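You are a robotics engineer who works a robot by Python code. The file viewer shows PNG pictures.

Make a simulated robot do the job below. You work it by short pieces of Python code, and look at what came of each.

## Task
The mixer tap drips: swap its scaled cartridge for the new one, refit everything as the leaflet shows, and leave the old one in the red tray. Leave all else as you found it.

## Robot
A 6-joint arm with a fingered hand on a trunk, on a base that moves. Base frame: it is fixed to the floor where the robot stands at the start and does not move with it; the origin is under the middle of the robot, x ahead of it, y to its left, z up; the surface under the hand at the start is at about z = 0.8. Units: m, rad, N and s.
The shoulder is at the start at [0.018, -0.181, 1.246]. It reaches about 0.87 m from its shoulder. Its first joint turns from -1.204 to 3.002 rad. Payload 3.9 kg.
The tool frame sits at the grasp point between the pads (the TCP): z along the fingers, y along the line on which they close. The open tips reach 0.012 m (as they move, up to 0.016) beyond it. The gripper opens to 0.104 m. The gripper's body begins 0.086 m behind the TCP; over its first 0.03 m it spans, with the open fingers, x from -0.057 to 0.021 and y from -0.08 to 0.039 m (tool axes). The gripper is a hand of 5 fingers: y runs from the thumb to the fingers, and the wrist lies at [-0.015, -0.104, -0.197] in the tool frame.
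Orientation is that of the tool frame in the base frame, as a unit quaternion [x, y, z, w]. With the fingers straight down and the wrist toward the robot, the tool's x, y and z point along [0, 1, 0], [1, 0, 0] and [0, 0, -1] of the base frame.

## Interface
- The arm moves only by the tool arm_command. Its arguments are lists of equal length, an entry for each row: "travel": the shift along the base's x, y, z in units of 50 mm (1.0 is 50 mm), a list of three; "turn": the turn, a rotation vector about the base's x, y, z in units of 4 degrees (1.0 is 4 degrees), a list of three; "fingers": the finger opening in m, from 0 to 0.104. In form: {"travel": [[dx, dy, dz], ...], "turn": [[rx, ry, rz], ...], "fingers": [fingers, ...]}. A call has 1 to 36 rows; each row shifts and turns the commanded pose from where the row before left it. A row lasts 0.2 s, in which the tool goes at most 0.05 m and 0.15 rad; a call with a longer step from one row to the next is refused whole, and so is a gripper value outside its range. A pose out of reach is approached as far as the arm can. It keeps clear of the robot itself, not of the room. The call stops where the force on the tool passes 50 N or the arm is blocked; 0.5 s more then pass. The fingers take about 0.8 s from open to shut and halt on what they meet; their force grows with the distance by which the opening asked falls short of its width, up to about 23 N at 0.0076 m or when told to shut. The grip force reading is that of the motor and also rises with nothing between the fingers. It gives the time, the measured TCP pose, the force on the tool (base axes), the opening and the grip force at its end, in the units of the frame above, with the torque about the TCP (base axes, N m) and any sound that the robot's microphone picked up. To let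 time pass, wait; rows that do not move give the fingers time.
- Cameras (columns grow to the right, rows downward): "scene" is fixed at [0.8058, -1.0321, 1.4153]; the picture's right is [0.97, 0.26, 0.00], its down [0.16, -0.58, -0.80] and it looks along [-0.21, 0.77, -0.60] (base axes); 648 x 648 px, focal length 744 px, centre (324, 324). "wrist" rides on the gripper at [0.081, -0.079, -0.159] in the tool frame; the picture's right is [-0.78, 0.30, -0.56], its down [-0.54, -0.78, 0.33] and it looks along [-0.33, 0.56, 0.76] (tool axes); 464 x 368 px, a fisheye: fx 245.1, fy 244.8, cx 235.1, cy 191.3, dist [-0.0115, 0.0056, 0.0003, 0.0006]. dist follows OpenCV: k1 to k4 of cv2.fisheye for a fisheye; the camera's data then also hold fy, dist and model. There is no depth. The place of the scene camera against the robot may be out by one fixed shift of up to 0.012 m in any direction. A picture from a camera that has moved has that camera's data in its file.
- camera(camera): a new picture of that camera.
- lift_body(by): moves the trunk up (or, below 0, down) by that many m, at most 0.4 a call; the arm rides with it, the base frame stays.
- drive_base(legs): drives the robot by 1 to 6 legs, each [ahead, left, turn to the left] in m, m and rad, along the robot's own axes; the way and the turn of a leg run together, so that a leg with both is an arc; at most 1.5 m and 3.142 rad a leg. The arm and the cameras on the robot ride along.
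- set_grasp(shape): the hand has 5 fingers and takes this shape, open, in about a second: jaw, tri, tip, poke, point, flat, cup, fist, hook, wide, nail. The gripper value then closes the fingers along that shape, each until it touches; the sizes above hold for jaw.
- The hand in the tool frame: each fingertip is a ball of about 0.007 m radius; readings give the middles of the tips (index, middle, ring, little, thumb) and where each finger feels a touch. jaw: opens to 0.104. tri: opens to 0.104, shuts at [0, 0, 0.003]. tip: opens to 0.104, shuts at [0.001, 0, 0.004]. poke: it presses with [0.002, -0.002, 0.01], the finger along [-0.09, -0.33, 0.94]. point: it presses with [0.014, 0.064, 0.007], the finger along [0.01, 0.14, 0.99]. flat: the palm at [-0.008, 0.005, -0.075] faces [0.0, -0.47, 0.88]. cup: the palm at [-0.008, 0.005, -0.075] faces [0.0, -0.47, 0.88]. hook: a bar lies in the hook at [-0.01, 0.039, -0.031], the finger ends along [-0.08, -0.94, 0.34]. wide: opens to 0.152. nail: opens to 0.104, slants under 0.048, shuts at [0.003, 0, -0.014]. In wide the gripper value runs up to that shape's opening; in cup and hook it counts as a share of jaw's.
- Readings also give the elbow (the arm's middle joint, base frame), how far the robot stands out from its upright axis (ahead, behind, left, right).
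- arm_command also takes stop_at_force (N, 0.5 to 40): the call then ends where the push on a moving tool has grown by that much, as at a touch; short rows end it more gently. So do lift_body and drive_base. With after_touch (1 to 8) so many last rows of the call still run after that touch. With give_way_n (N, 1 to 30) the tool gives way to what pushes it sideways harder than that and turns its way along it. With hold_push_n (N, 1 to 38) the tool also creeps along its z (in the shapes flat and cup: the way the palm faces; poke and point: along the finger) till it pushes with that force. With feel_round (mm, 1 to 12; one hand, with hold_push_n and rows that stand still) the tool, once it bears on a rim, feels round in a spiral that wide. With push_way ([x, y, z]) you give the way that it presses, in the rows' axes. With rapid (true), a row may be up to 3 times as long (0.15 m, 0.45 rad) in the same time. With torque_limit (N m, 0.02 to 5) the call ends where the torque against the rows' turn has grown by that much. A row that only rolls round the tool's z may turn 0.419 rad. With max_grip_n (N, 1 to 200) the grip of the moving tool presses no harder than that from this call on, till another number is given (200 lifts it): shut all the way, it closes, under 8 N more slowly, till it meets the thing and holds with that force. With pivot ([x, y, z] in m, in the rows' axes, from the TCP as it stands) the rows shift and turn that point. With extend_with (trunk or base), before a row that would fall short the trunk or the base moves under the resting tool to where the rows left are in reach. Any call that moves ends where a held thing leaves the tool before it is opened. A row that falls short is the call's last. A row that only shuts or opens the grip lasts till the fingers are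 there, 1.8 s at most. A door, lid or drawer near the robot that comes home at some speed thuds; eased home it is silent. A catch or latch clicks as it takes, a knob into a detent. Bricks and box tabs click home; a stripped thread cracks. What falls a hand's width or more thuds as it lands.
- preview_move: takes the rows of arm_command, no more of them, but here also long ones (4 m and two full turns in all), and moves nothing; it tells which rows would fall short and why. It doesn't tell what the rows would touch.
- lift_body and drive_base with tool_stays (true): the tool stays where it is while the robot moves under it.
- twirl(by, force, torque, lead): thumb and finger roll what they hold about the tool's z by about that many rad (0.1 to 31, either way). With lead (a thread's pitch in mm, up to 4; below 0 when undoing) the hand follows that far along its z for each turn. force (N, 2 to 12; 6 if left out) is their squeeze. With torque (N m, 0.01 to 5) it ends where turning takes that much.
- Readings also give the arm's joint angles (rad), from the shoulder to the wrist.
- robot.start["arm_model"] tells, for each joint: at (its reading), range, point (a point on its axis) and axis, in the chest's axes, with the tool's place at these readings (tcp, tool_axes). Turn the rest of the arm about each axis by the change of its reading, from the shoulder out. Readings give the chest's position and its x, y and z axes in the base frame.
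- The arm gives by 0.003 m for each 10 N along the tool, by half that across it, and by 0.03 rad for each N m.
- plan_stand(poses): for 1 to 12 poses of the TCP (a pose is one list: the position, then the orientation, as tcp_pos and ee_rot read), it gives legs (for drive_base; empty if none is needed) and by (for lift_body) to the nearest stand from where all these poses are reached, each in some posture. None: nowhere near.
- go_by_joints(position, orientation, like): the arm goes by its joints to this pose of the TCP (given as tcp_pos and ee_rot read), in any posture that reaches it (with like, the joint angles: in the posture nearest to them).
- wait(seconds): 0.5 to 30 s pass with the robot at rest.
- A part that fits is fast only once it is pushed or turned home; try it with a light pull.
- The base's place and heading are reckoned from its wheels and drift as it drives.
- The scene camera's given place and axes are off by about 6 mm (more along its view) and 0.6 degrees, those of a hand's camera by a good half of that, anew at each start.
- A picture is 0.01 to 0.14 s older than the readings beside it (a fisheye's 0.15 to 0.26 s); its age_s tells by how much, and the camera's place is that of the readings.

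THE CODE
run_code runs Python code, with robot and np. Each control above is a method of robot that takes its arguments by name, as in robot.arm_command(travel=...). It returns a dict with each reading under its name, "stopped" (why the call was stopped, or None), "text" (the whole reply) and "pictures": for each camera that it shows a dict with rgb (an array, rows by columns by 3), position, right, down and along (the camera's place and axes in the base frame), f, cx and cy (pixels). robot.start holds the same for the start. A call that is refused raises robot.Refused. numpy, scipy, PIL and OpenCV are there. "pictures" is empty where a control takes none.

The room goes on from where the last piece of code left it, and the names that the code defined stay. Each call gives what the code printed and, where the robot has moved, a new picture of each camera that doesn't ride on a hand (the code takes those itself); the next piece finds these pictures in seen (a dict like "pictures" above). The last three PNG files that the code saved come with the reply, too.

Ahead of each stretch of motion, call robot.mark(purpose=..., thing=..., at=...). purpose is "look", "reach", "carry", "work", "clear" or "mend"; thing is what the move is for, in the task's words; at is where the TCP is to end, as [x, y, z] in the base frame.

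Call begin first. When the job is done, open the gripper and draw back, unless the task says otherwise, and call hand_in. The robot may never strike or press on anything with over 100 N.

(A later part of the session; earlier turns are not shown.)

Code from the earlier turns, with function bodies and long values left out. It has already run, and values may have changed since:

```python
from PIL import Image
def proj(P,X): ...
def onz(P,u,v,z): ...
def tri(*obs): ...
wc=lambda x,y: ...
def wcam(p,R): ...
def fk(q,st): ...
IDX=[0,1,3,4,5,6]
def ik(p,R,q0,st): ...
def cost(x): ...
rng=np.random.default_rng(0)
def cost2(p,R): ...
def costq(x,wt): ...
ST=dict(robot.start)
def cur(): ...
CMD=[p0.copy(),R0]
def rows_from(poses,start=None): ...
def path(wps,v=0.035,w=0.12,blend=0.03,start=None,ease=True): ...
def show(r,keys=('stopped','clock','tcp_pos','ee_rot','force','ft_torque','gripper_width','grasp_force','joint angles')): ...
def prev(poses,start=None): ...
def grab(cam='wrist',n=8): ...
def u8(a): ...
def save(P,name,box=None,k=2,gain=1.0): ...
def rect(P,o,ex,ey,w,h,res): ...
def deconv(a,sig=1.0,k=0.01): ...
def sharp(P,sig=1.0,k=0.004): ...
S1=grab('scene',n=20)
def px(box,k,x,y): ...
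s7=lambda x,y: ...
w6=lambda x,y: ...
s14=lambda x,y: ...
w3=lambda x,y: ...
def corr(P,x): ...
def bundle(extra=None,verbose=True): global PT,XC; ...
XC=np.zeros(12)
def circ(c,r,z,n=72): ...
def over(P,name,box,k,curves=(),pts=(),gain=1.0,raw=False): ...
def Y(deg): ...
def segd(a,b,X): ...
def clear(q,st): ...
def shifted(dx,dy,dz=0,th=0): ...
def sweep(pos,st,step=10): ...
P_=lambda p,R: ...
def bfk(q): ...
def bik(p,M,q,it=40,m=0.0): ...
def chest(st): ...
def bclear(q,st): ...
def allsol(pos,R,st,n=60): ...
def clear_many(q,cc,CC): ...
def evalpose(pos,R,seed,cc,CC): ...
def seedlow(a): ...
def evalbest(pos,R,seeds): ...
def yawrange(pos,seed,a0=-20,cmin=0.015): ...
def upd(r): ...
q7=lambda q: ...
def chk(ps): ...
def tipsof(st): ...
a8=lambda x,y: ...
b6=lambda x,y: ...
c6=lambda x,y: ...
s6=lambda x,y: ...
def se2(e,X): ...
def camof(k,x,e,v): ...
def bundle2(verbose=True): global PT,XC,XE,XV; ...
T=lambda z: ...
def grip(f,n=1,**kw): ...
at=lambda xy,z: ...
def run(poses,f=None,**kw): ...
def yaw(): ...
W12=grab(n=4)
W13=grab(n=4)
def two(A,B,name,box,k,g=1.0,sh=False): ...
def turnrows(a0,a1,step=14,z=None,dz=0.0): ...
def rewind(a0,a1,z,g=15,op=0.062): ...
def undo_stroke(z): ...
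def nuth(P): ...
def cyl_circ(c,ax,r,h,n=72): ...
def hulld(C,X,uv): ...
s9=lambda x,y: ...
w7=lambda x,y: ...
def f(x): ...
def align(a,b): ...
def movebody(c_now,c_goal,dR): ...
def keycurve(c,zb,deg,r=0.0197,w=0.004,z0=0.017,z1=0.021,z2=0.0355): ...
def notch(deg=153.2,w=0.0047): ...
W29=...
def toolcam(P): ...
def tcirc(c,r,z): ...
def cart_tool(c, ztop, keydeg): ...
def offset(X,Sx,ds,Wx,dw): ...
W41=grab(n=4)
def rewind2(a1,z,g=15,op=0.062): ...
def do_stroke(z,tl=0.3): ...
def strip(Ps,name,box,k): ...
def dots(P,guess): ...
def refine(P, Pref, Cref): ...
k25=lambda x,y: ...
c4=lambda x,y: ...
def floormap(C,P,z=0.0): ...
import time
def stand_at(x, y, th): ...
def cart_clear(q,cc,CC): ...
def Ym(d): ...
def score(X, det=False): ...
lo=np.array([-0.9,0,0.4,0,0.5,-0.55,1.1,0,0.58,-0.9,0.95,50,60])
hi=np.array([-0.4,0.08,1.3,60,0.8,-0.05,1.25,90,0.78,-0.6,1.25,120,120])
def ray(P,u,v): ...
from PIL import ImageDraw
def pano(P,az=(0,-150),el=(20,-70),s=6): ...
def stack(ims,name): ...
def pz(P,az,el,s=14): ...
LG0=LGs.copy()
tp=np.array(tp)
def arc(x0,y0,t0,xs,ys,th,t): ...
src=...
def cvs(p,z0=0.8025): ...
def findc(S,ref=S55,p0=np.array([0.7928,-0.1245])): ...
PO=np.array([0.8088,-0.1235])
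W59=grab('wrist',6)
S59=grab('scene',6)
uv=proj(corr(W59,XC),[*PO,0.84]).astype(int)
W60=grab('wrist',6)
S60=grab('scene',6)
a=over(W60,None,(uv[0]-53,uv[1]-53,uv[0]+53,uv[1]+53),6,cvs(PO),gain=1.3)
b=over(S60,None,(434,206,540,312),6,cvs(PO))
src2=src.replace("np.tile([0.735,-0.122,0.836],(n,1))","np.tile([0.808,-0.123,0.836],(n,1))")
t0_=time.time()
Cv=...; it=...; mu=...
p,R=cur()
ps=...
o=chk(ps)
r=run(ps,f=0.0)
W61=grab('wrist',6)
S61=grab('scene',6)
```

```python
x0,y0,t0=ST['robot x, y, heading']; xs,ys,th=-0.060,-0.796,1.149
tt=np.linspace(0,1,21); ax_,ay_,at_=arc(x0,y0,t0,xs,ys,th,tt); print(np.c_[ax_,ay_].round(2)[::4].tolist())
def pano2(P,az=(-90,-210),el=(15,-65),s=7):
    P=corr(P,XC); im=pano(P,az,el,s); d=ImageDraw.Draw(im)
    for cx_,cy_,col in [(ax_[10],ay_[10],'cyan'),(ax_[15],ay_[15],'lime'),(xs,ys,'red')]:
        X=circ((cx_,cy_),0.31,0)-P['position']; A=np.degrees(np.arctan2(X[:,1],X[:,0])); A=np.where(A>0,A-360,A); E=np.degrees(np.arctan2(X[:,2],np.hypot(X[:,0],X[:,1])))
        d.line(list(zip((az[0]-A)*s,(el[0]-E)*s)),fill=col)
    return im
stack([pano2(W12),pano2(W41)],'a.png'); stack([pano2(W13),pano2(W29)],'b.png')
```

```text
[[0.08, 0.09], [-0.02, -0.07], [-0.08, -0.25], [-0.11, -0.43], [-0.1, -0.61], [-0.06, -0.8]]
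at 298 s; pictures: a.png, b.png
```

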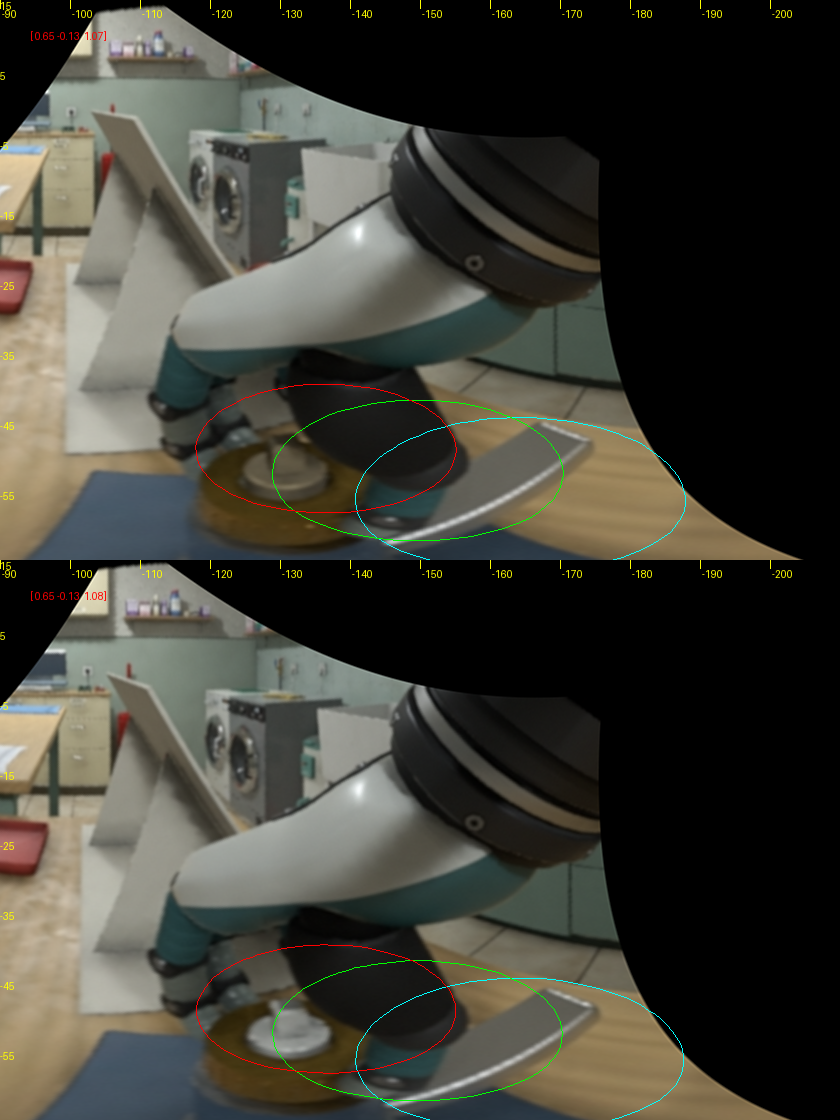

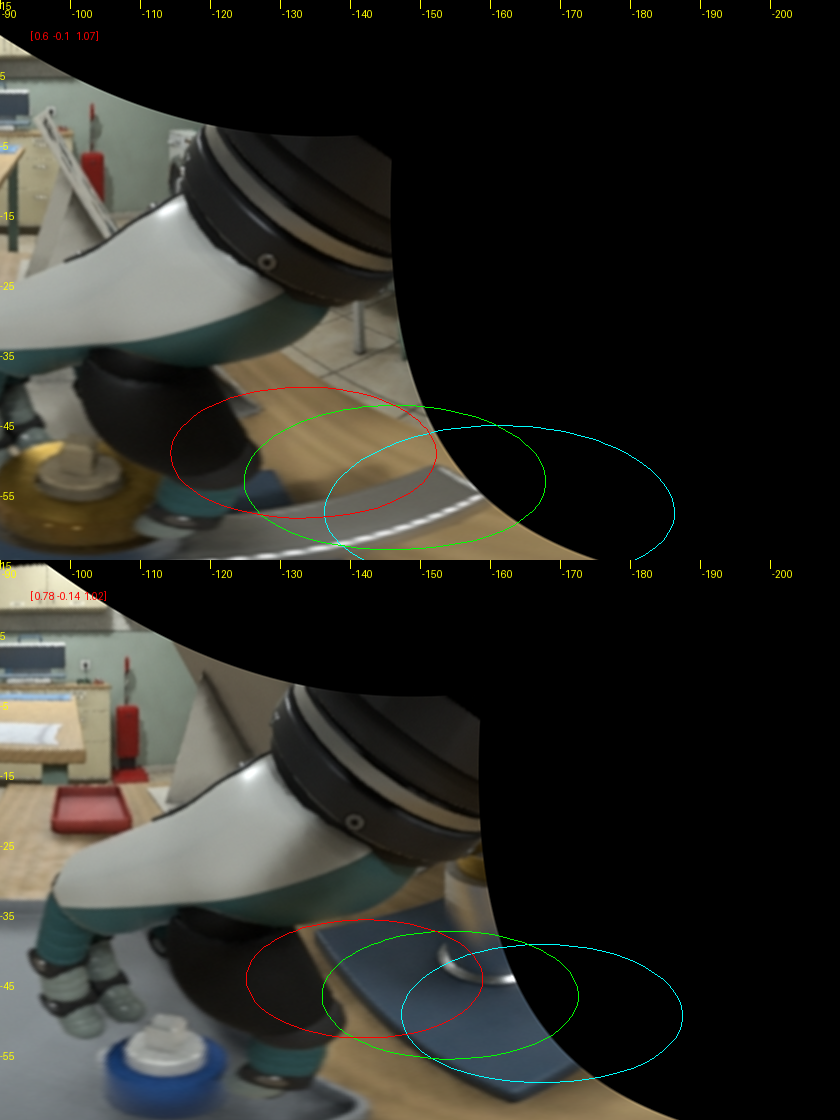

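```python
d=th-t0; ch=((xs-x0)+1j*(ys-y0))*np.exp(-1j*(t0+d/2))/(np.sin(d/2)/(d/2)); leg=[round(ch.real,4),round(ch.imag,4),round(d,4)]; print(leg)
robot.mark(purpose='carry',thing='old cartridge',at=[0.661,-0.69,0.84])
r=upd(robot.drive_base(legs=[leg])); print(r['text'])
W62=grab('wrist',6); S62=grab('scene',6); save(W62,'w.png',None,2,1.3)
```

```text
[np.float64(-0.6809), np.float64(-0.6358), 0.972]
{'stopped': None, 'clock': 305.9, 'tcp_pos': [0.6714, -0.5245, 1.1054], 'ee_rot': [0.078, 0.997, 0.0, -0.002], 'force': [0.8, -1.1, -0.8], 'ft_torque': [-0.02, 0.01, -0.03], 'gripper_width': 0.0273, 'grasp_force': 13.4, 'joint angles': [1.089, 0.756, 0.0, 1.002, 0.834, -1.648, -0.616]}
  > touch: [[0.0071, 0.0138, 0.0041], [-0.007, 0.0145, 0.0042], -, -, [-0.0005, -0.018, 0.0027]]
  > cut short: leg 1
   [-0.073, -0.7817, 1.109] [-0.0789, -0.8027, 1.273] [[0.4449, 0.8954, -0.0198], [-0.8955, 0.445, 0.0043], [0.0127, 0.0158, 0.9998]] [-0.377, 0.081] tri [[0.0088, 0.0188, 0.0037], [-0.0088, 0.0186, 0.0043], [-0.0258, -0.0049, -0.0655], [-0.0371, -0.005, -0.0705], [0.0003, -0.0249, 0.0036]]
clock: 305.9
tcp_pos: [0.6714, -0.5245, 1.1054]
ee_rot: [0.078, 0.997, 0.0, -0.002]
force: [0.8, -1.1, -0.8]
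ft_torque: [-0.02, 0.01, -0.03]
gripper_width: 0.0273
grasp_force: 13.4
shape: tri
fingertips: [[0.0088, 0.0188, 0.0037], [-0.0088, 0.0186, 0.0043], [-0.0258, -0.0049, -0.0655], [-0.0371, -0.005, -0.0705], [0.0003, -0.0249, 0.0036]]
touch: [[0.0071, 0.0138, 0.0041], [-0.007, 0.0145, 0.0042], -, -, [-0.0005, -0.018, 0.0027]]
joint angles: [1.089, 0.756, 0.0, 1.002, 0.834, -1.648, -0.616]
elbow: [0.395, -0.7434, 1.1856]
trunk travel left (down, up): [-0.377, 0.081]
robot x, y, heading: [-0.073, -0.7817, 1.109]
stands out: [0.62, 0.301, 0.284, 0.649]
chest position: [-0.0789, -0.8027, 1.273]
chest axes: [[0.4449, 0.8954, -0.0198], [-0.8955, 0.445, 0.0043], [0.0127, 0.0158, 0.9998]]
cut short: leg 1
at 306 s; pictures: scene, w.png
```

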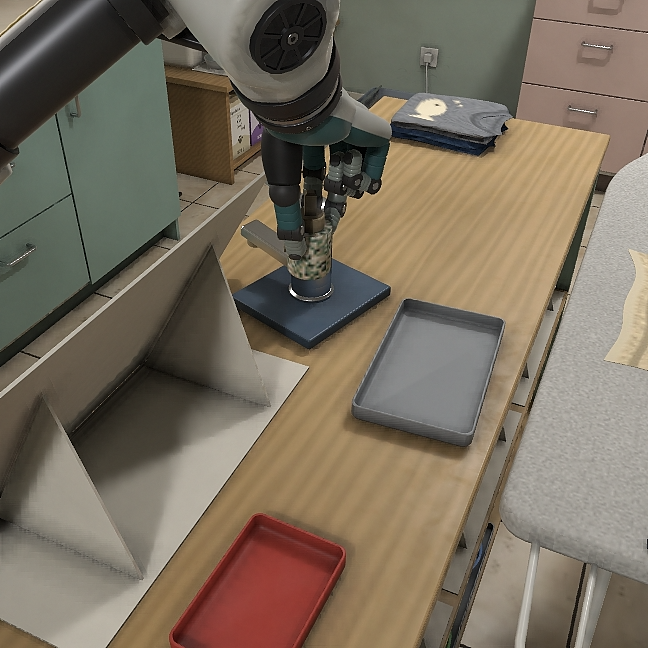

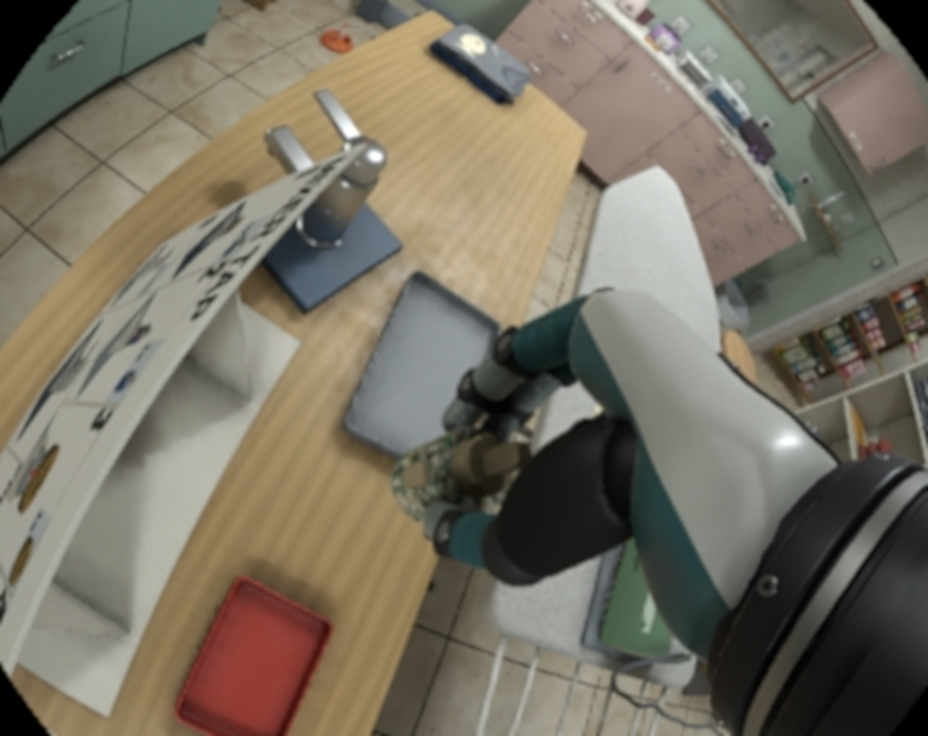

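```python
d=np.abs(S62['rgb']-S61['rgb']).mean(2); Image.fromarray(u8(d*5)).resize((810,810)).save('b.png')
Cs=corr(S62,XC); Cw=corr(W62,XC)
sp=[((308.3,365.7),0.8055),((141.5,578),0.8055),((269.5,405.5),0.8055),((390.5,289.5),0.8145),((310.5,342.5),0.8145)]
wp=[(298,342),(128,634),(250,399),(401,243),(304,307)]
Xw=np.array([onz(Cs,*uv,z) for uv,z in sp]); Xb=np.array([onz(Cw,(u+.5)/2-.5,(v+.5)/2-.5,z) for (u,v),(_,z) in zip(wp,sp)])
print(Xw.round(4),Xb.round(4),(Xb-Xw).round(4),sep='\n')
rt=np.array([(0.631,-0.594,0.82),(0.720,-0.608,0.82),(0.688,-0.752,0.82),(0.600,-0.737,0.82),(0.631,-0.594,0.82)])
dens=lambda P:np.concatenate([np.linspace(a,b,20) for a,b in zip(P[:-1],P[1:])])
lf=np.array([(0.423,-0.321,0.809),(0.570,-0.345,1.065),(0.499,-0.749,1.065),(0.351,-0.733,0.807)])
over(W62,'w.png',(0,20,300,368),3.2,[dens(rt),dens(lf)],Xw,gain=1.3)
over(S62,'s.png',(60,320,420,648),3,[dens(rt),dens(lf)],Xw)
```

```text
[[ 0.6113 -0.3535  0.8055]
 [ 0.5471 -0.6827  0.8055]
 [ 0.5876 -0.4345  0.8055]
 [ 0.6797 -0.1735  0.8145]
 [ 0.6045 -0.3192  0.8145]]
[[ 0.6197 -0.3413  0.8055]
 [ 0.5555 -0.6697  0.8055]
 [ 0.5961 -0.4209  0.8055]
 [ 0.6873 -0.1541  0.8145]
 [ 0.61   -0.3048  0.8145]]
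[[0.0084 0.0122 0.    ]
 [0.0084 0.0129 0.    ]
 [0.0084 0.0136 0.    ]
 [0.0076 0.0194 0.    ]
 [0.0055 0.0144 0.    ]]
at 306 s; pictures: b.png, w.png, s.png
```

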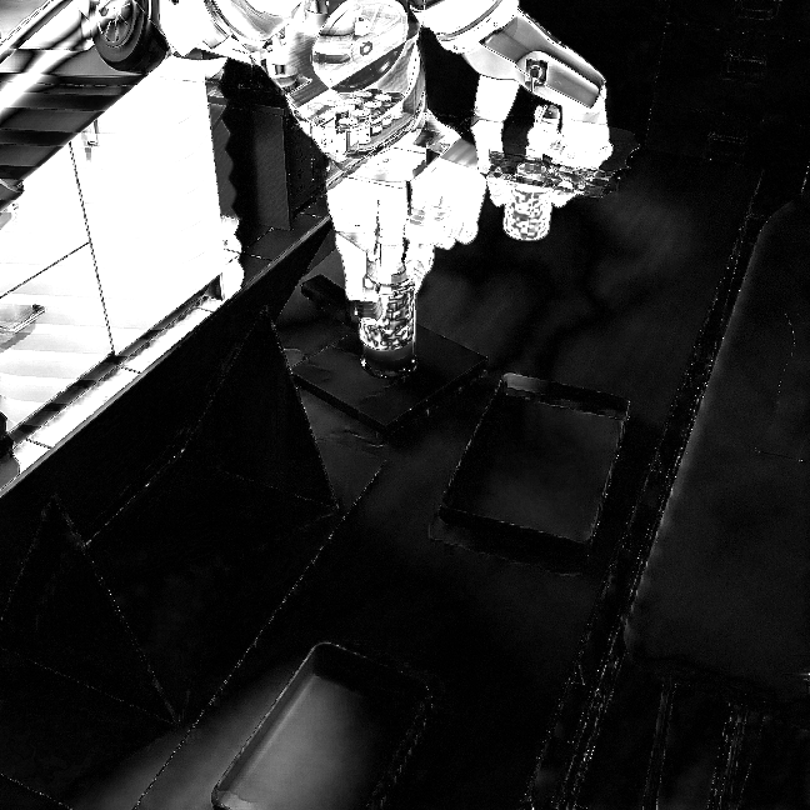

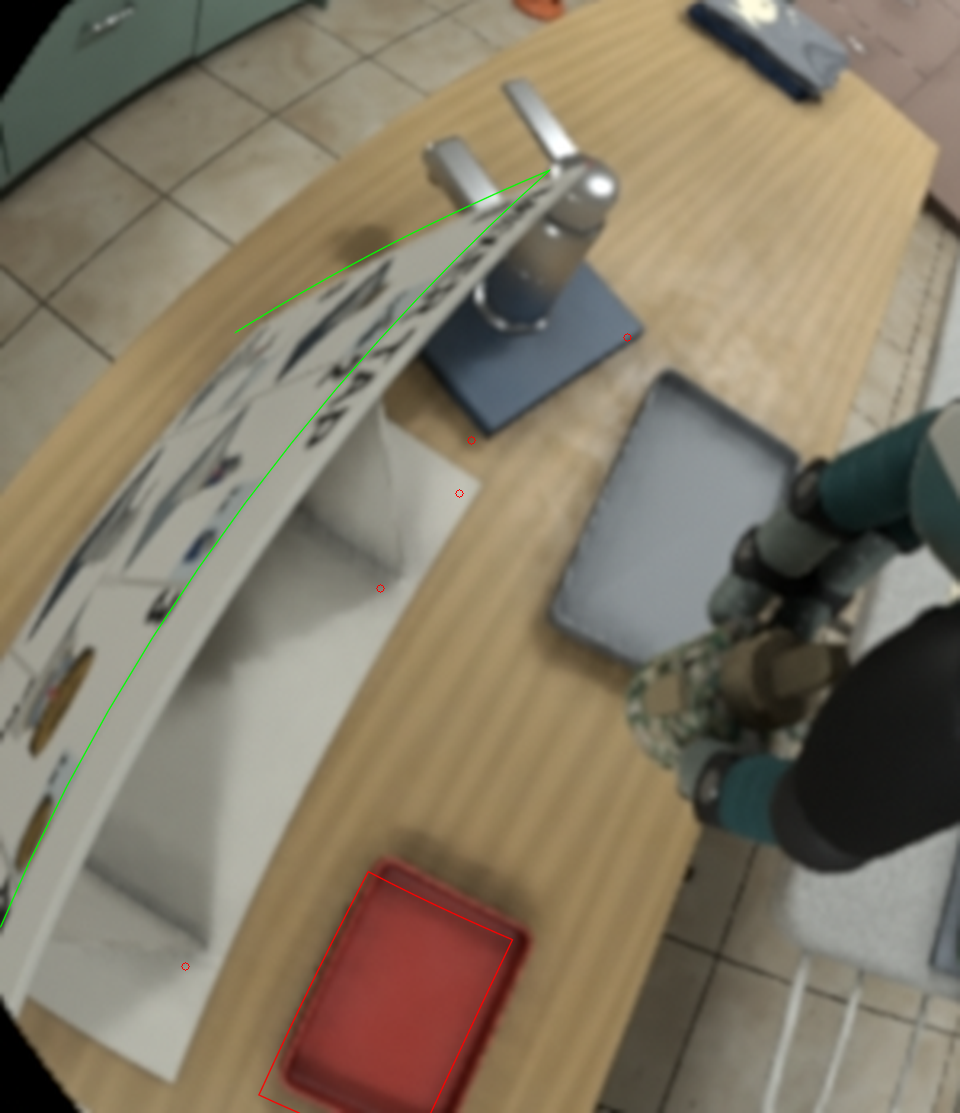

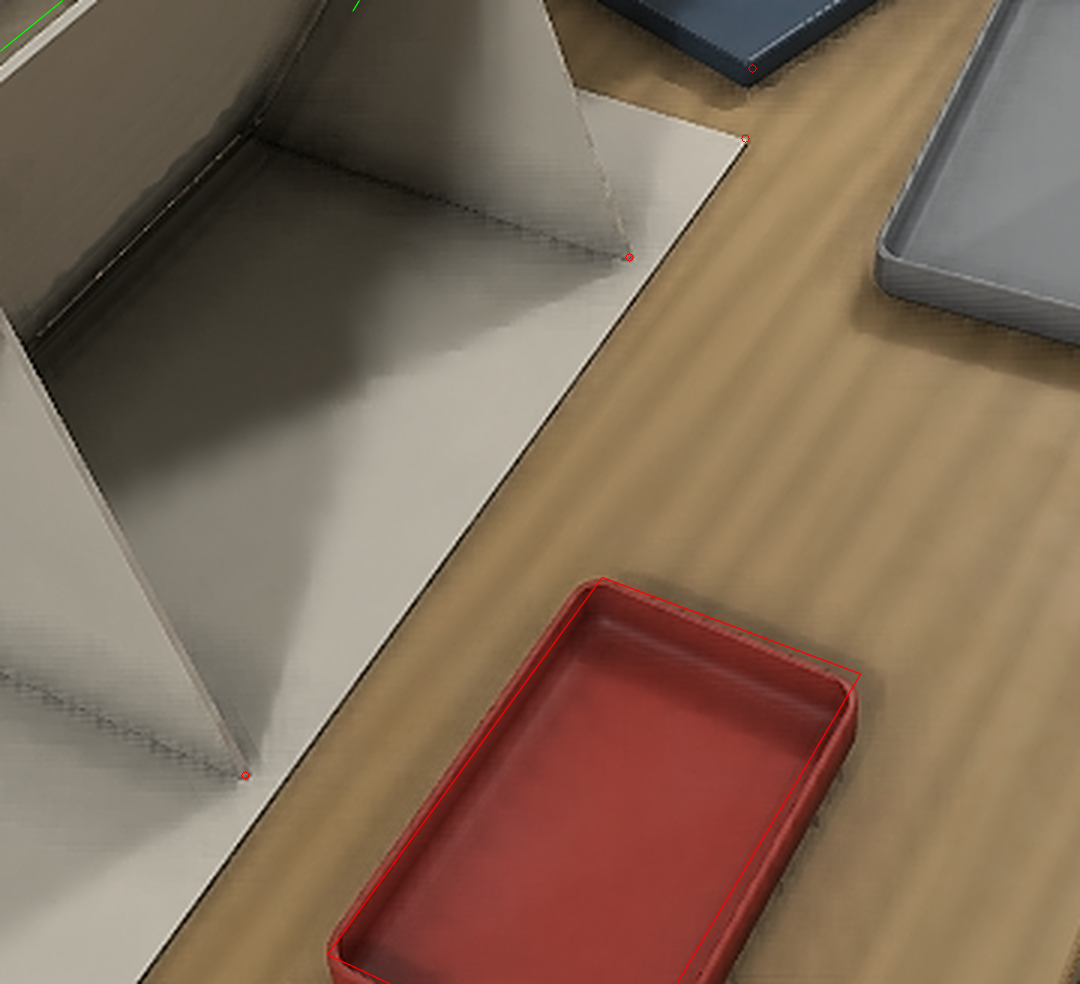

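```python
OFF=np.array([0.009,0.013,0]); LGs=LG0+OFF+[0.003,0,0]
TG2=np.array([0.668,-0.675]); print(yaw(),CMD[0])
best=None
for vx in (0.69,0.705,0.72):
  for vy in (-0.60,-0.63,-0.66):
    for vz in (0.97,1.0):
      for ty in (88,94):
        ps=path([(np.array([vx,vy,vz]),Y((81+ty)/2+2)),(np.array([*TG2,0.89]),Y(ty)),(np.array([*TG2,0.858]),Y(ty))],v=0.03)
        c,C=chest(ST); q=np.array(ST['joint angles'])[IDX][None]; o=[]
        for p,R in ps:
            q,e=bik((C.T@(p-c))[None],(C.T@R.as_matrix())[None],q,12); o.append(np.r_[q[0],e,bclear(q,ST)])
        o=np.array(o); s=o[:,7].min()-10*o[:,6].max()-0.3*max(0,o[:,1].max()-1.15)
        if best is None or s>best[0]: best=(s,vx,vy,vz,ty,ps,o)
print(best[:5]); print(best[6].round(3)); ps=best[5]; r=prev(ps)
```

```text
81.1 [ 0.6714 -0.5245  1.1054]
(np.float64(0.050363985191861284), 0.72, -0.66, 0.97, 88)
[[ 1.074  0.777  0.974  0.862 -1.628 -0.651  0.     0.098]
 [ 1.015  0.821  0.974  0.927 -1.599 -0.688  0.     0.086]
 [ 0.963  0.861  0.959  0.987 -1.568 -0.733  0.     0.078]
 [ 0.921  0.894  0.928  1.04  -1.537 -0.79   0.     0.073]
 [ 0.893  0.921  0.879  1.082 -1.509 -0.859  0.     0.071]
 [ 0.885  0.938  0.804  1.109 -1.485 -0.944  0.     0.07 ]
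 [ 0.901  0.946  0.703  1.118 -1.464 -1.044  0.     0.07 ]
 [ 0.842  0.963  0.696  1.173 -1.436 -1.085  0.     0.067]
 [ 0.679  0.995  0.81   1.288 -1.382 -1.046  0.     0.065]
 [ 0.511  1.025  0.929  1.394 -1.306 -1.002  0.     0.061]
 [ 0.405  1.032  0.984  1.451 -1.241 -0.997  0.     0.05 ]
 [ 0.372  1.007  0.97   1.458 -1.201 -1.028  0.     0.053]
 [ 0.395  0.981  0.922  1.438 -1.197 -1.065  0.     0.053]]
every row is in reach
fingertips at the last pose, as now bent (base frame): [[0.658, -0.655, 0.854], [0.676, -0.656, 0.854], [0.692, -0.68, 0.924], [0.703, -0.681, 0.928], [0.666, -0.698, 0.855]]
at 306 s; pictures: scene
```

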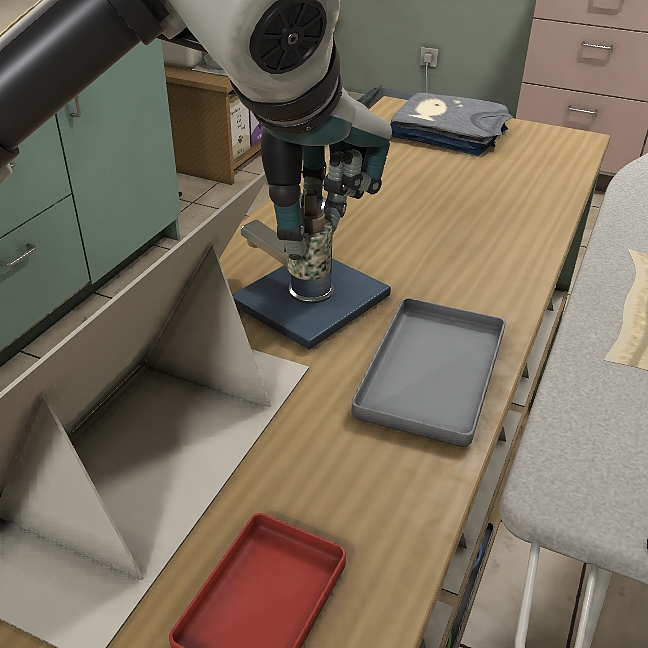

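```python
robot.mark(purpose='carry',thing='old cartridge',at=[*TG2.tolist(),0.8385])
ps=path([(np.array([0.715,-0.645,0.985]),Y(86)),(np.array([0.692,-0.668,0.93]),Y(90))],v=0.03); o=chk(ps)
r=run(ps,f=0.0)
W63=grab('wrist',6); S63=grab('scene',6)
over(W63,'w.png',(0,0,464,368),2.2,[dens(rt)+OFF,dens(lf)+OFF,circ(TG2,0.0175,0.805)],Xw+OFF,gain=1.3)
```

```text
chk: rows 10 max err 0.0000 min clear 0.064 min margin 0.38 end q [ 0.62  1.    0.84  1.34 -1.38 -1.08]
{'stopped': None, 'clock': 308.4, 'tcp_pos': [0.6916, -0.6674, 0.9302], 'ee_rot': [0.001, 1.0, 0.0, 0.001], 'force': [-0.5, 0.0, -1.0], 'ft_torque': [0.02, -0.01, 0.0], 'gripper_width': 0.0273, 'grasp_force': 13.3, 'joint angles': [0.569, 1.021, 0.0, 0.911, 1.37, -1.363, -1.037]}
  > touch: [[0.0073, 0.0144, 0.0039], [-0.0064, 0.0147, 0.0042], -, -, [-0.0002, -0.0185, 0.0029]]
  > joints allow a turn about the tool's z of: [2.793, -0.175]
  err [-0.0004  0.0006  0.0002] [-0.     -0.1146 -0.1146] yaw 89.9
at 308 s; pictures: scene, w.png
```

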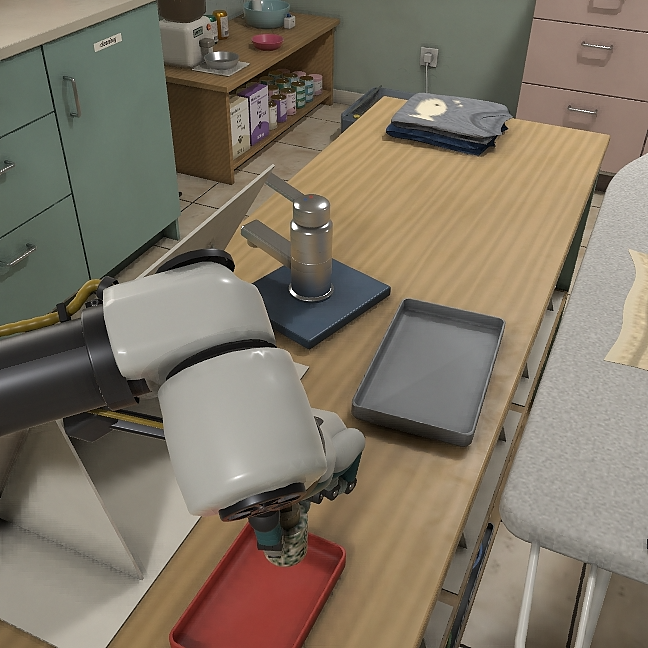

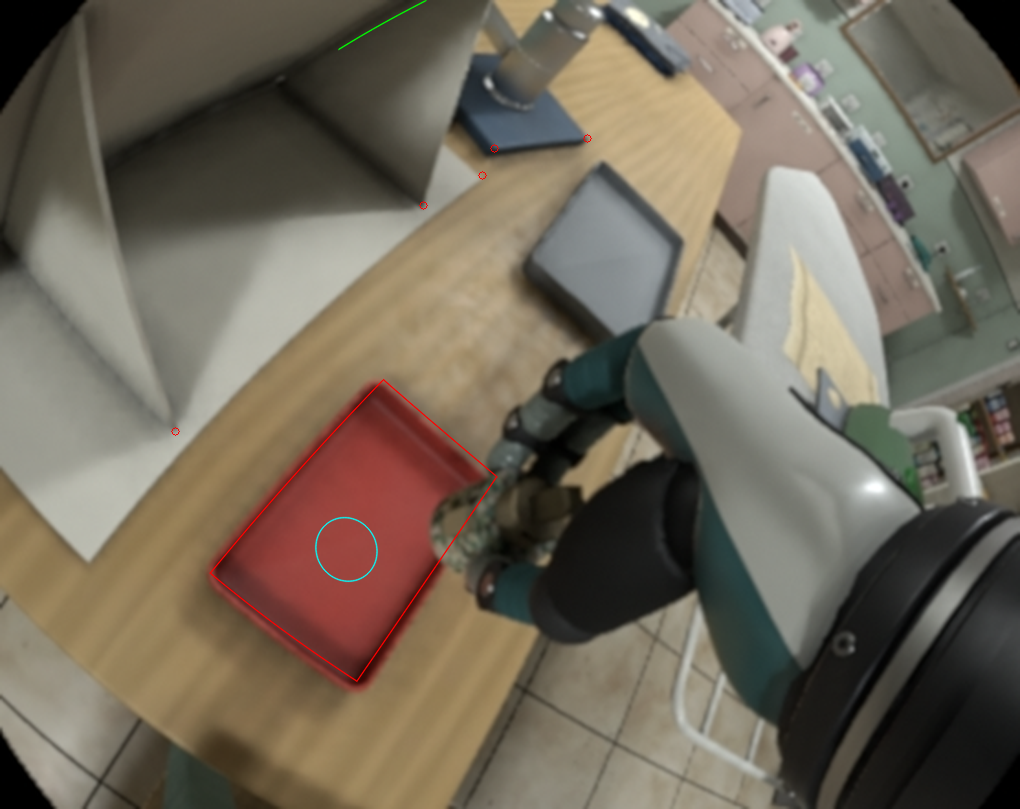

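```python
ps=path([(np.array([*TG2,0.875]),Y(91)),(np.array([*TG2,0.849]),Y(91))],v=0.025,blend=0.015); o=chk(ps)
r=run(ps,f=0.0)
ps=[(np.array([*TG2,z]),Y(91)) for z in np.arange(0.846,0.8305,-0.002)]; o=chk(ps)
r=run(ps,f=0.0,stop_at_force=2.5)
r=robot.wait(seconds=0.5); ST.update(r); print(r['tcp_pos'],r['mean force'],r['fingertips'])
W64=grab('wrist',6); S64=grab('scene',6)
p=cur()[0]; over(W64,'w.png',(60,100,360,368),3.2,[dens(rt)+OFF,circ(p+[0,-0.002,0],0.0175,0.805)],gain=1.3)
```

```text
chk: rows 5 max err 0.0000 min clear 0.043 min margin 0.64 end q [ 0.5   0.94  0.79  1.39 -1.25 -1.19]
{'stopped': None, 'clock': 309.9, 'tcp_pos': [0.6655, -0.6747, 0.8504], 'ee_rot': [-0.005, 1.0, 0.0, 0.0], 'force': [-0.2, -0.2, -0.8], 'ft_torque': [-0.01, 0.01, 0.01], 'gripper_width': 0.0273, 'grasp_force': 12.9, 'joint angles': [0.422, 0.965, 0.0, 0.892, 1.428, -1.225, -1.124]}
  > touch: [[0.0063, 0.0149, 0.0044], [-0.0067, 0.0147, 0.0041], -, -, [0.0003, -0.0183, 0.0031]]
  > joints allow a turn about the tool's z of: [2.793, -0.175]
  err [-0.0025  0.0003  0.0014] [ 0.     0.    -0.427] yaw 90.6
chk: rows 8 max err 0.0000 min clear 0.034 min margin 0.64 end q [ 0.57  0.9   0.67  1.35 -1.25 -1.27]
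{'stopped': "stopped in row 7: the force on the tool changed by as much as was asked; the commanded pose now lies on the row's line, as far along as the tool got", 'clock': 311.9, 'tcp_pos': [0.6672, -0.6757, 0.838], 'ee_rot': [-0.005, 1.0, 0.0, 0.001], 'force': [-0.1, 0.2, 0.5], 'ft_torque': [-0.01, -0.02, -0.01], 'gripper_width': 0.0273, 'grasp_force': 13.1, 'joint angles': [0.461, 0.939, 0.0, 0.824, 1.403, -1.227, -1.175]}
  > touch: [[0.007, 0.0139, 0.0043], [-0.0064, 0.0148, 0.0035], -, -, [0.0, -0.0176, 0.0032]]
  > joints allow a turn about the tool's z of: [2.793, 0.0]
  > stopped in row 7: the force on the tool changed by as much as was asked; the commanded pose now lies on the row's line, as far along as the tool got
  err [-0.0008 -0.0007  0.006 ] [ 0.001  -0.1146 -0.427 ] yaw 90.6
[0.6671, -0.6757, 0.838] [0.09, 0.17, 1.13] [[0.0088, 0.0188, 0.0037], [-0.0088, 0.0186, 0.0043], [-0.0258, -0.0049, -0.0655], [-0.0371, -0.005, -0.0705], [0.0003, -0.0249, 0.0036]]
at 312 s; pictures: scene, w.png
```

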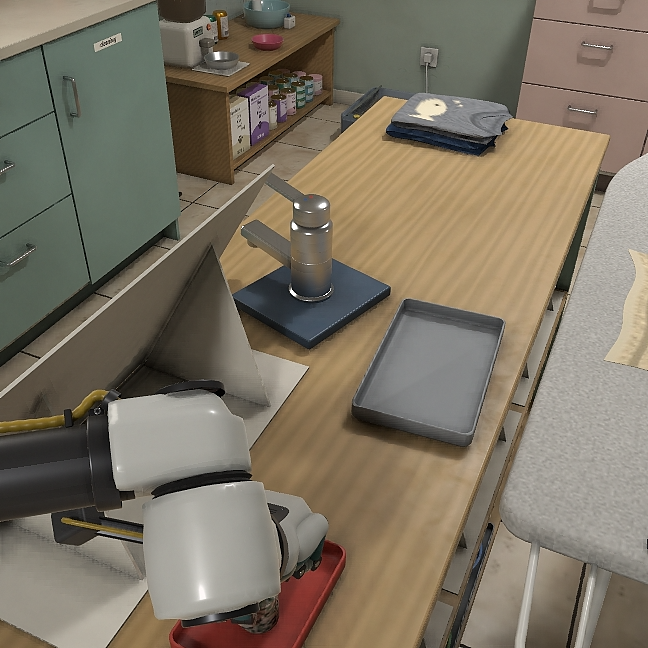

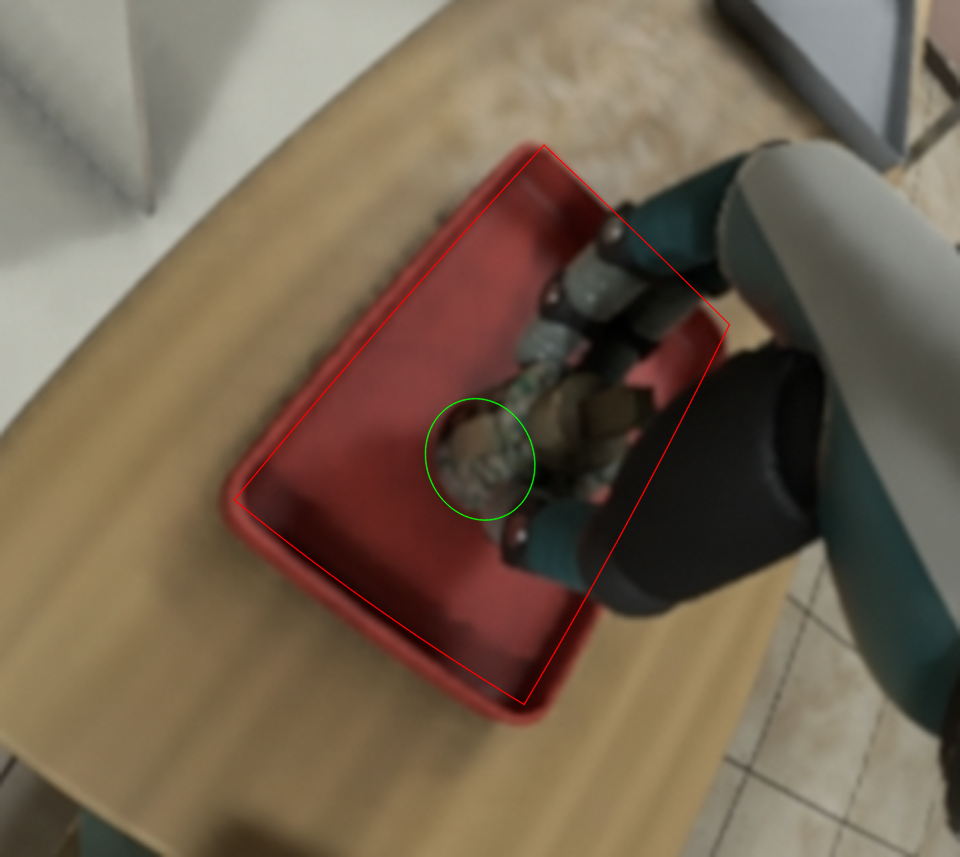

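```python
p,R=cur(); CMD[:]=[p.copy(),R]
ps=[(p.copy(),R)]*3; fs=[0.036,0.048,0.058]
ps2=path([(np.array([p[0],p[1],0.9]),R),(np.array([0.705,-0.655,0.97]),Y(87)),(np.array([0.705,-0.61,1.04]),Y(84))],v=0.028,blend=0.012)
o=chk(ps+ps2); print(o[:,7].round(3)); r=prev(ps+ps2); assert 'every row' in r['text']
robot.mark(purpose='clear',thing='old cartridge',at=[0.705,-0.61,1.04])
r=run(ps+[ps[0]]+ps2,f=fs+[0.058]+[0.058]*5+np.linspace(0.058,0.08,len(ps2)-5).tolist())
r=robot.wait(seconds=1.0); ST.update(r)
W65=grab('wrist',6); S65=grab('scene',8)
save(W65,'w.png',None,2,1.3)
two(S1,S65,'a.png',(220,150,400,350),4)
d=np.abs(S65['rgb']-S1['rgb']).mean(2); Image.fromarray(u8(d*4)).resize((972,972)).save('b.png')
```

```text
chk: rows 13 max err 0.0000 min clear 0.040 min margin 0.47 end q [ 0.97  0.91  0.83  1.03 -1.54 -0.87]
[0.04  0.04  0.04  0.045 0.054 0.049 0.057 0.068 0.069 0.071 0.075 0.079 0.082]
every row is in reach
fingertips at the last pose, as now bent (base frame): [[0.698, -0.589, 1.037], [0.716, -0.591, 1.037], [0.73, -0.617, 1.107], [0.741, -0.618, 1.111], [0.702, -0.633, 1.038]]
{'stopped': None, 'clock': 316.9, 'tcp_pos': [0.7047, -0.608, 1.041], 'ee_rot': [0.051, 0.999, 0.0, -0.002], 'force': [0.3, 0.0, -0.4], 'ft_torque': [0.02, 0.01, 0.0], 'gripper_width': 0.0799, 'grasp_force': 0.0, 'joint angles': [0.935, 0.923, 0.0, 0.888, 1.061, -1.55, -0.84]}
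  > joints allow a turn about the tool's z of: [2.443, 0.0]
  err [-0.0003  0.002   0.001 ] [0.012  0.2288 0.1551] yaw 84.2
at 318 s; pictures: scene, w.png, a.png, b.png
```

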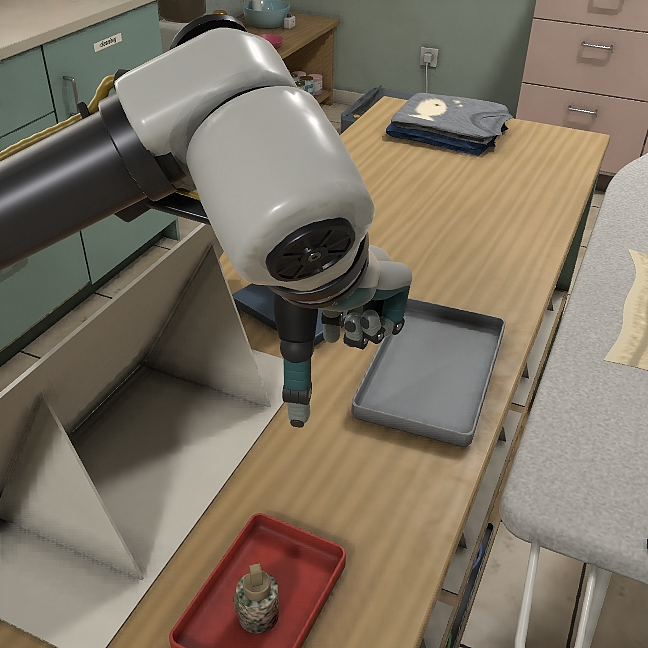

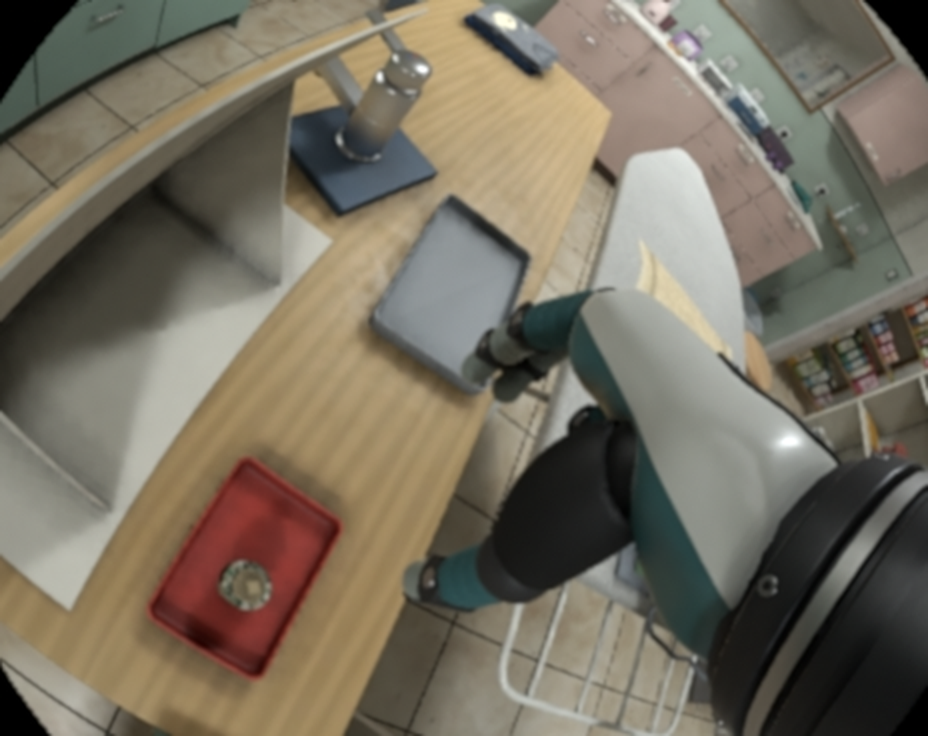

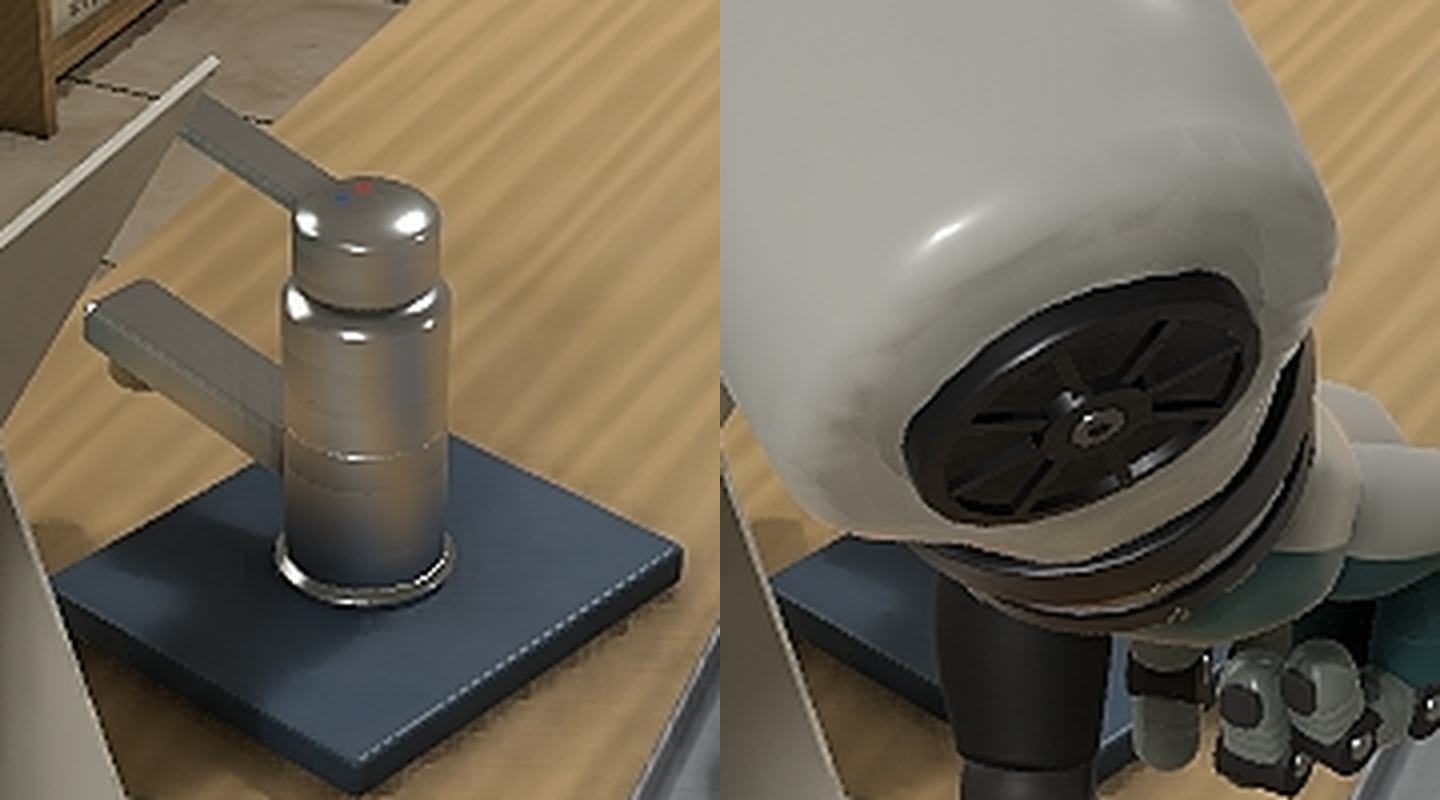

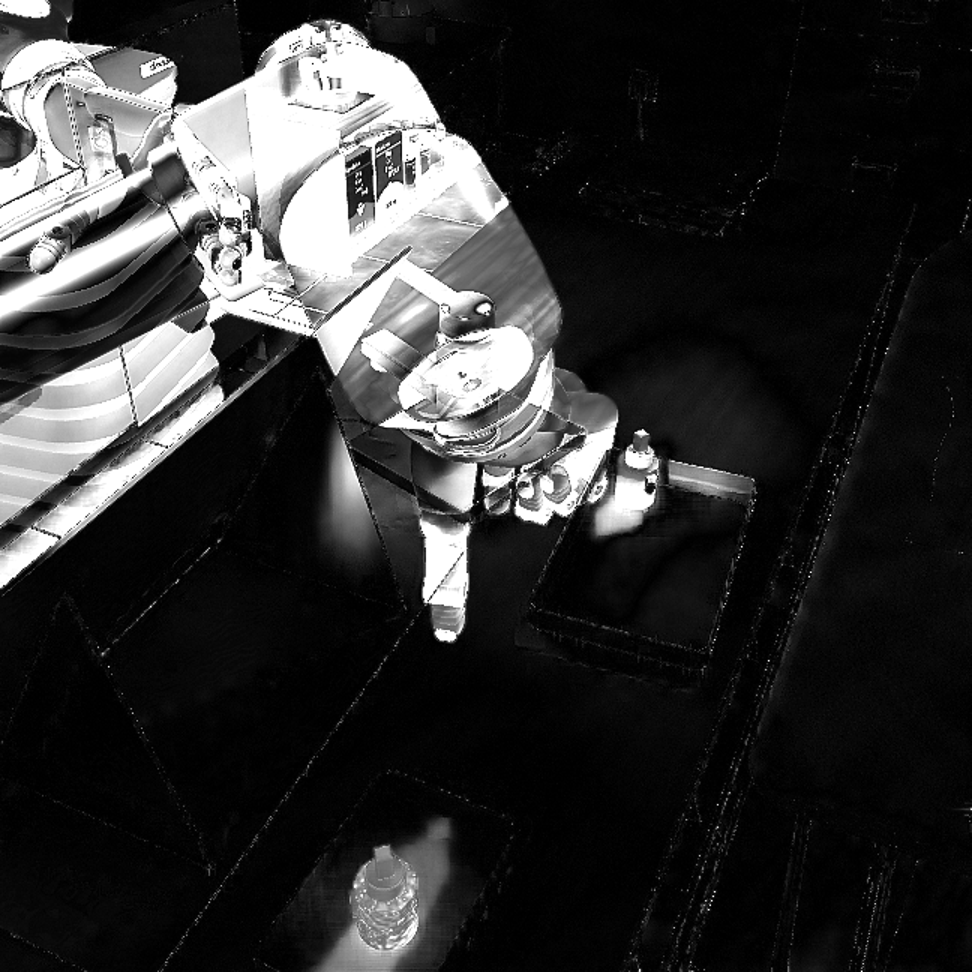

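```python
two(S1,S64,'a.png',(220,150,400,350),4)
save(W65,'w.png',(130,0,240,115),7,1.3)
print(ST['gripper_width'],ST['mean force'])
```

```text
0.0799 [0.11, 0.0, 0.09]
at 318 s; pictures: a.png, w.png
```

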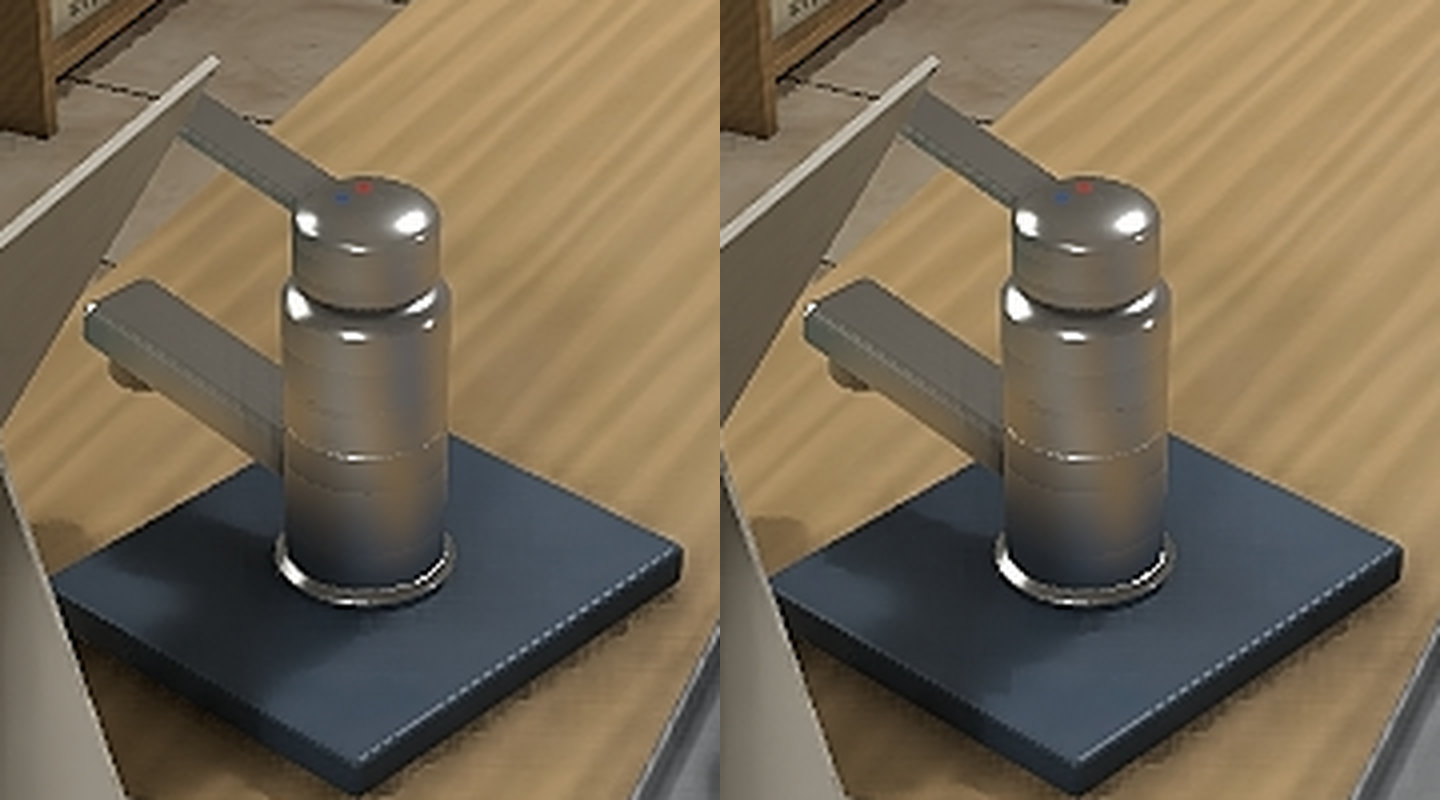

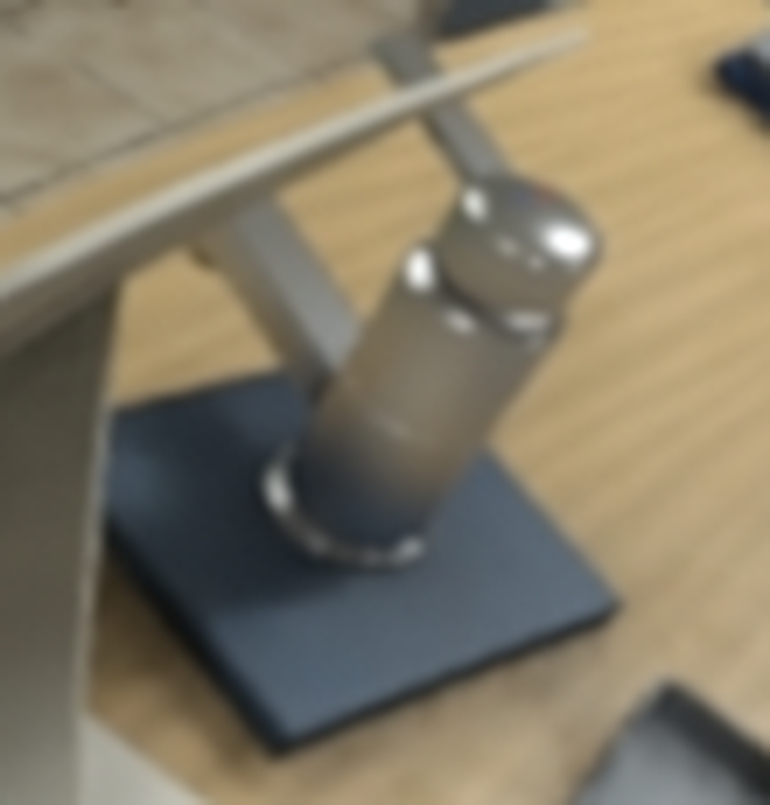

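Request:
hand_in()

```text
Handed in.
```

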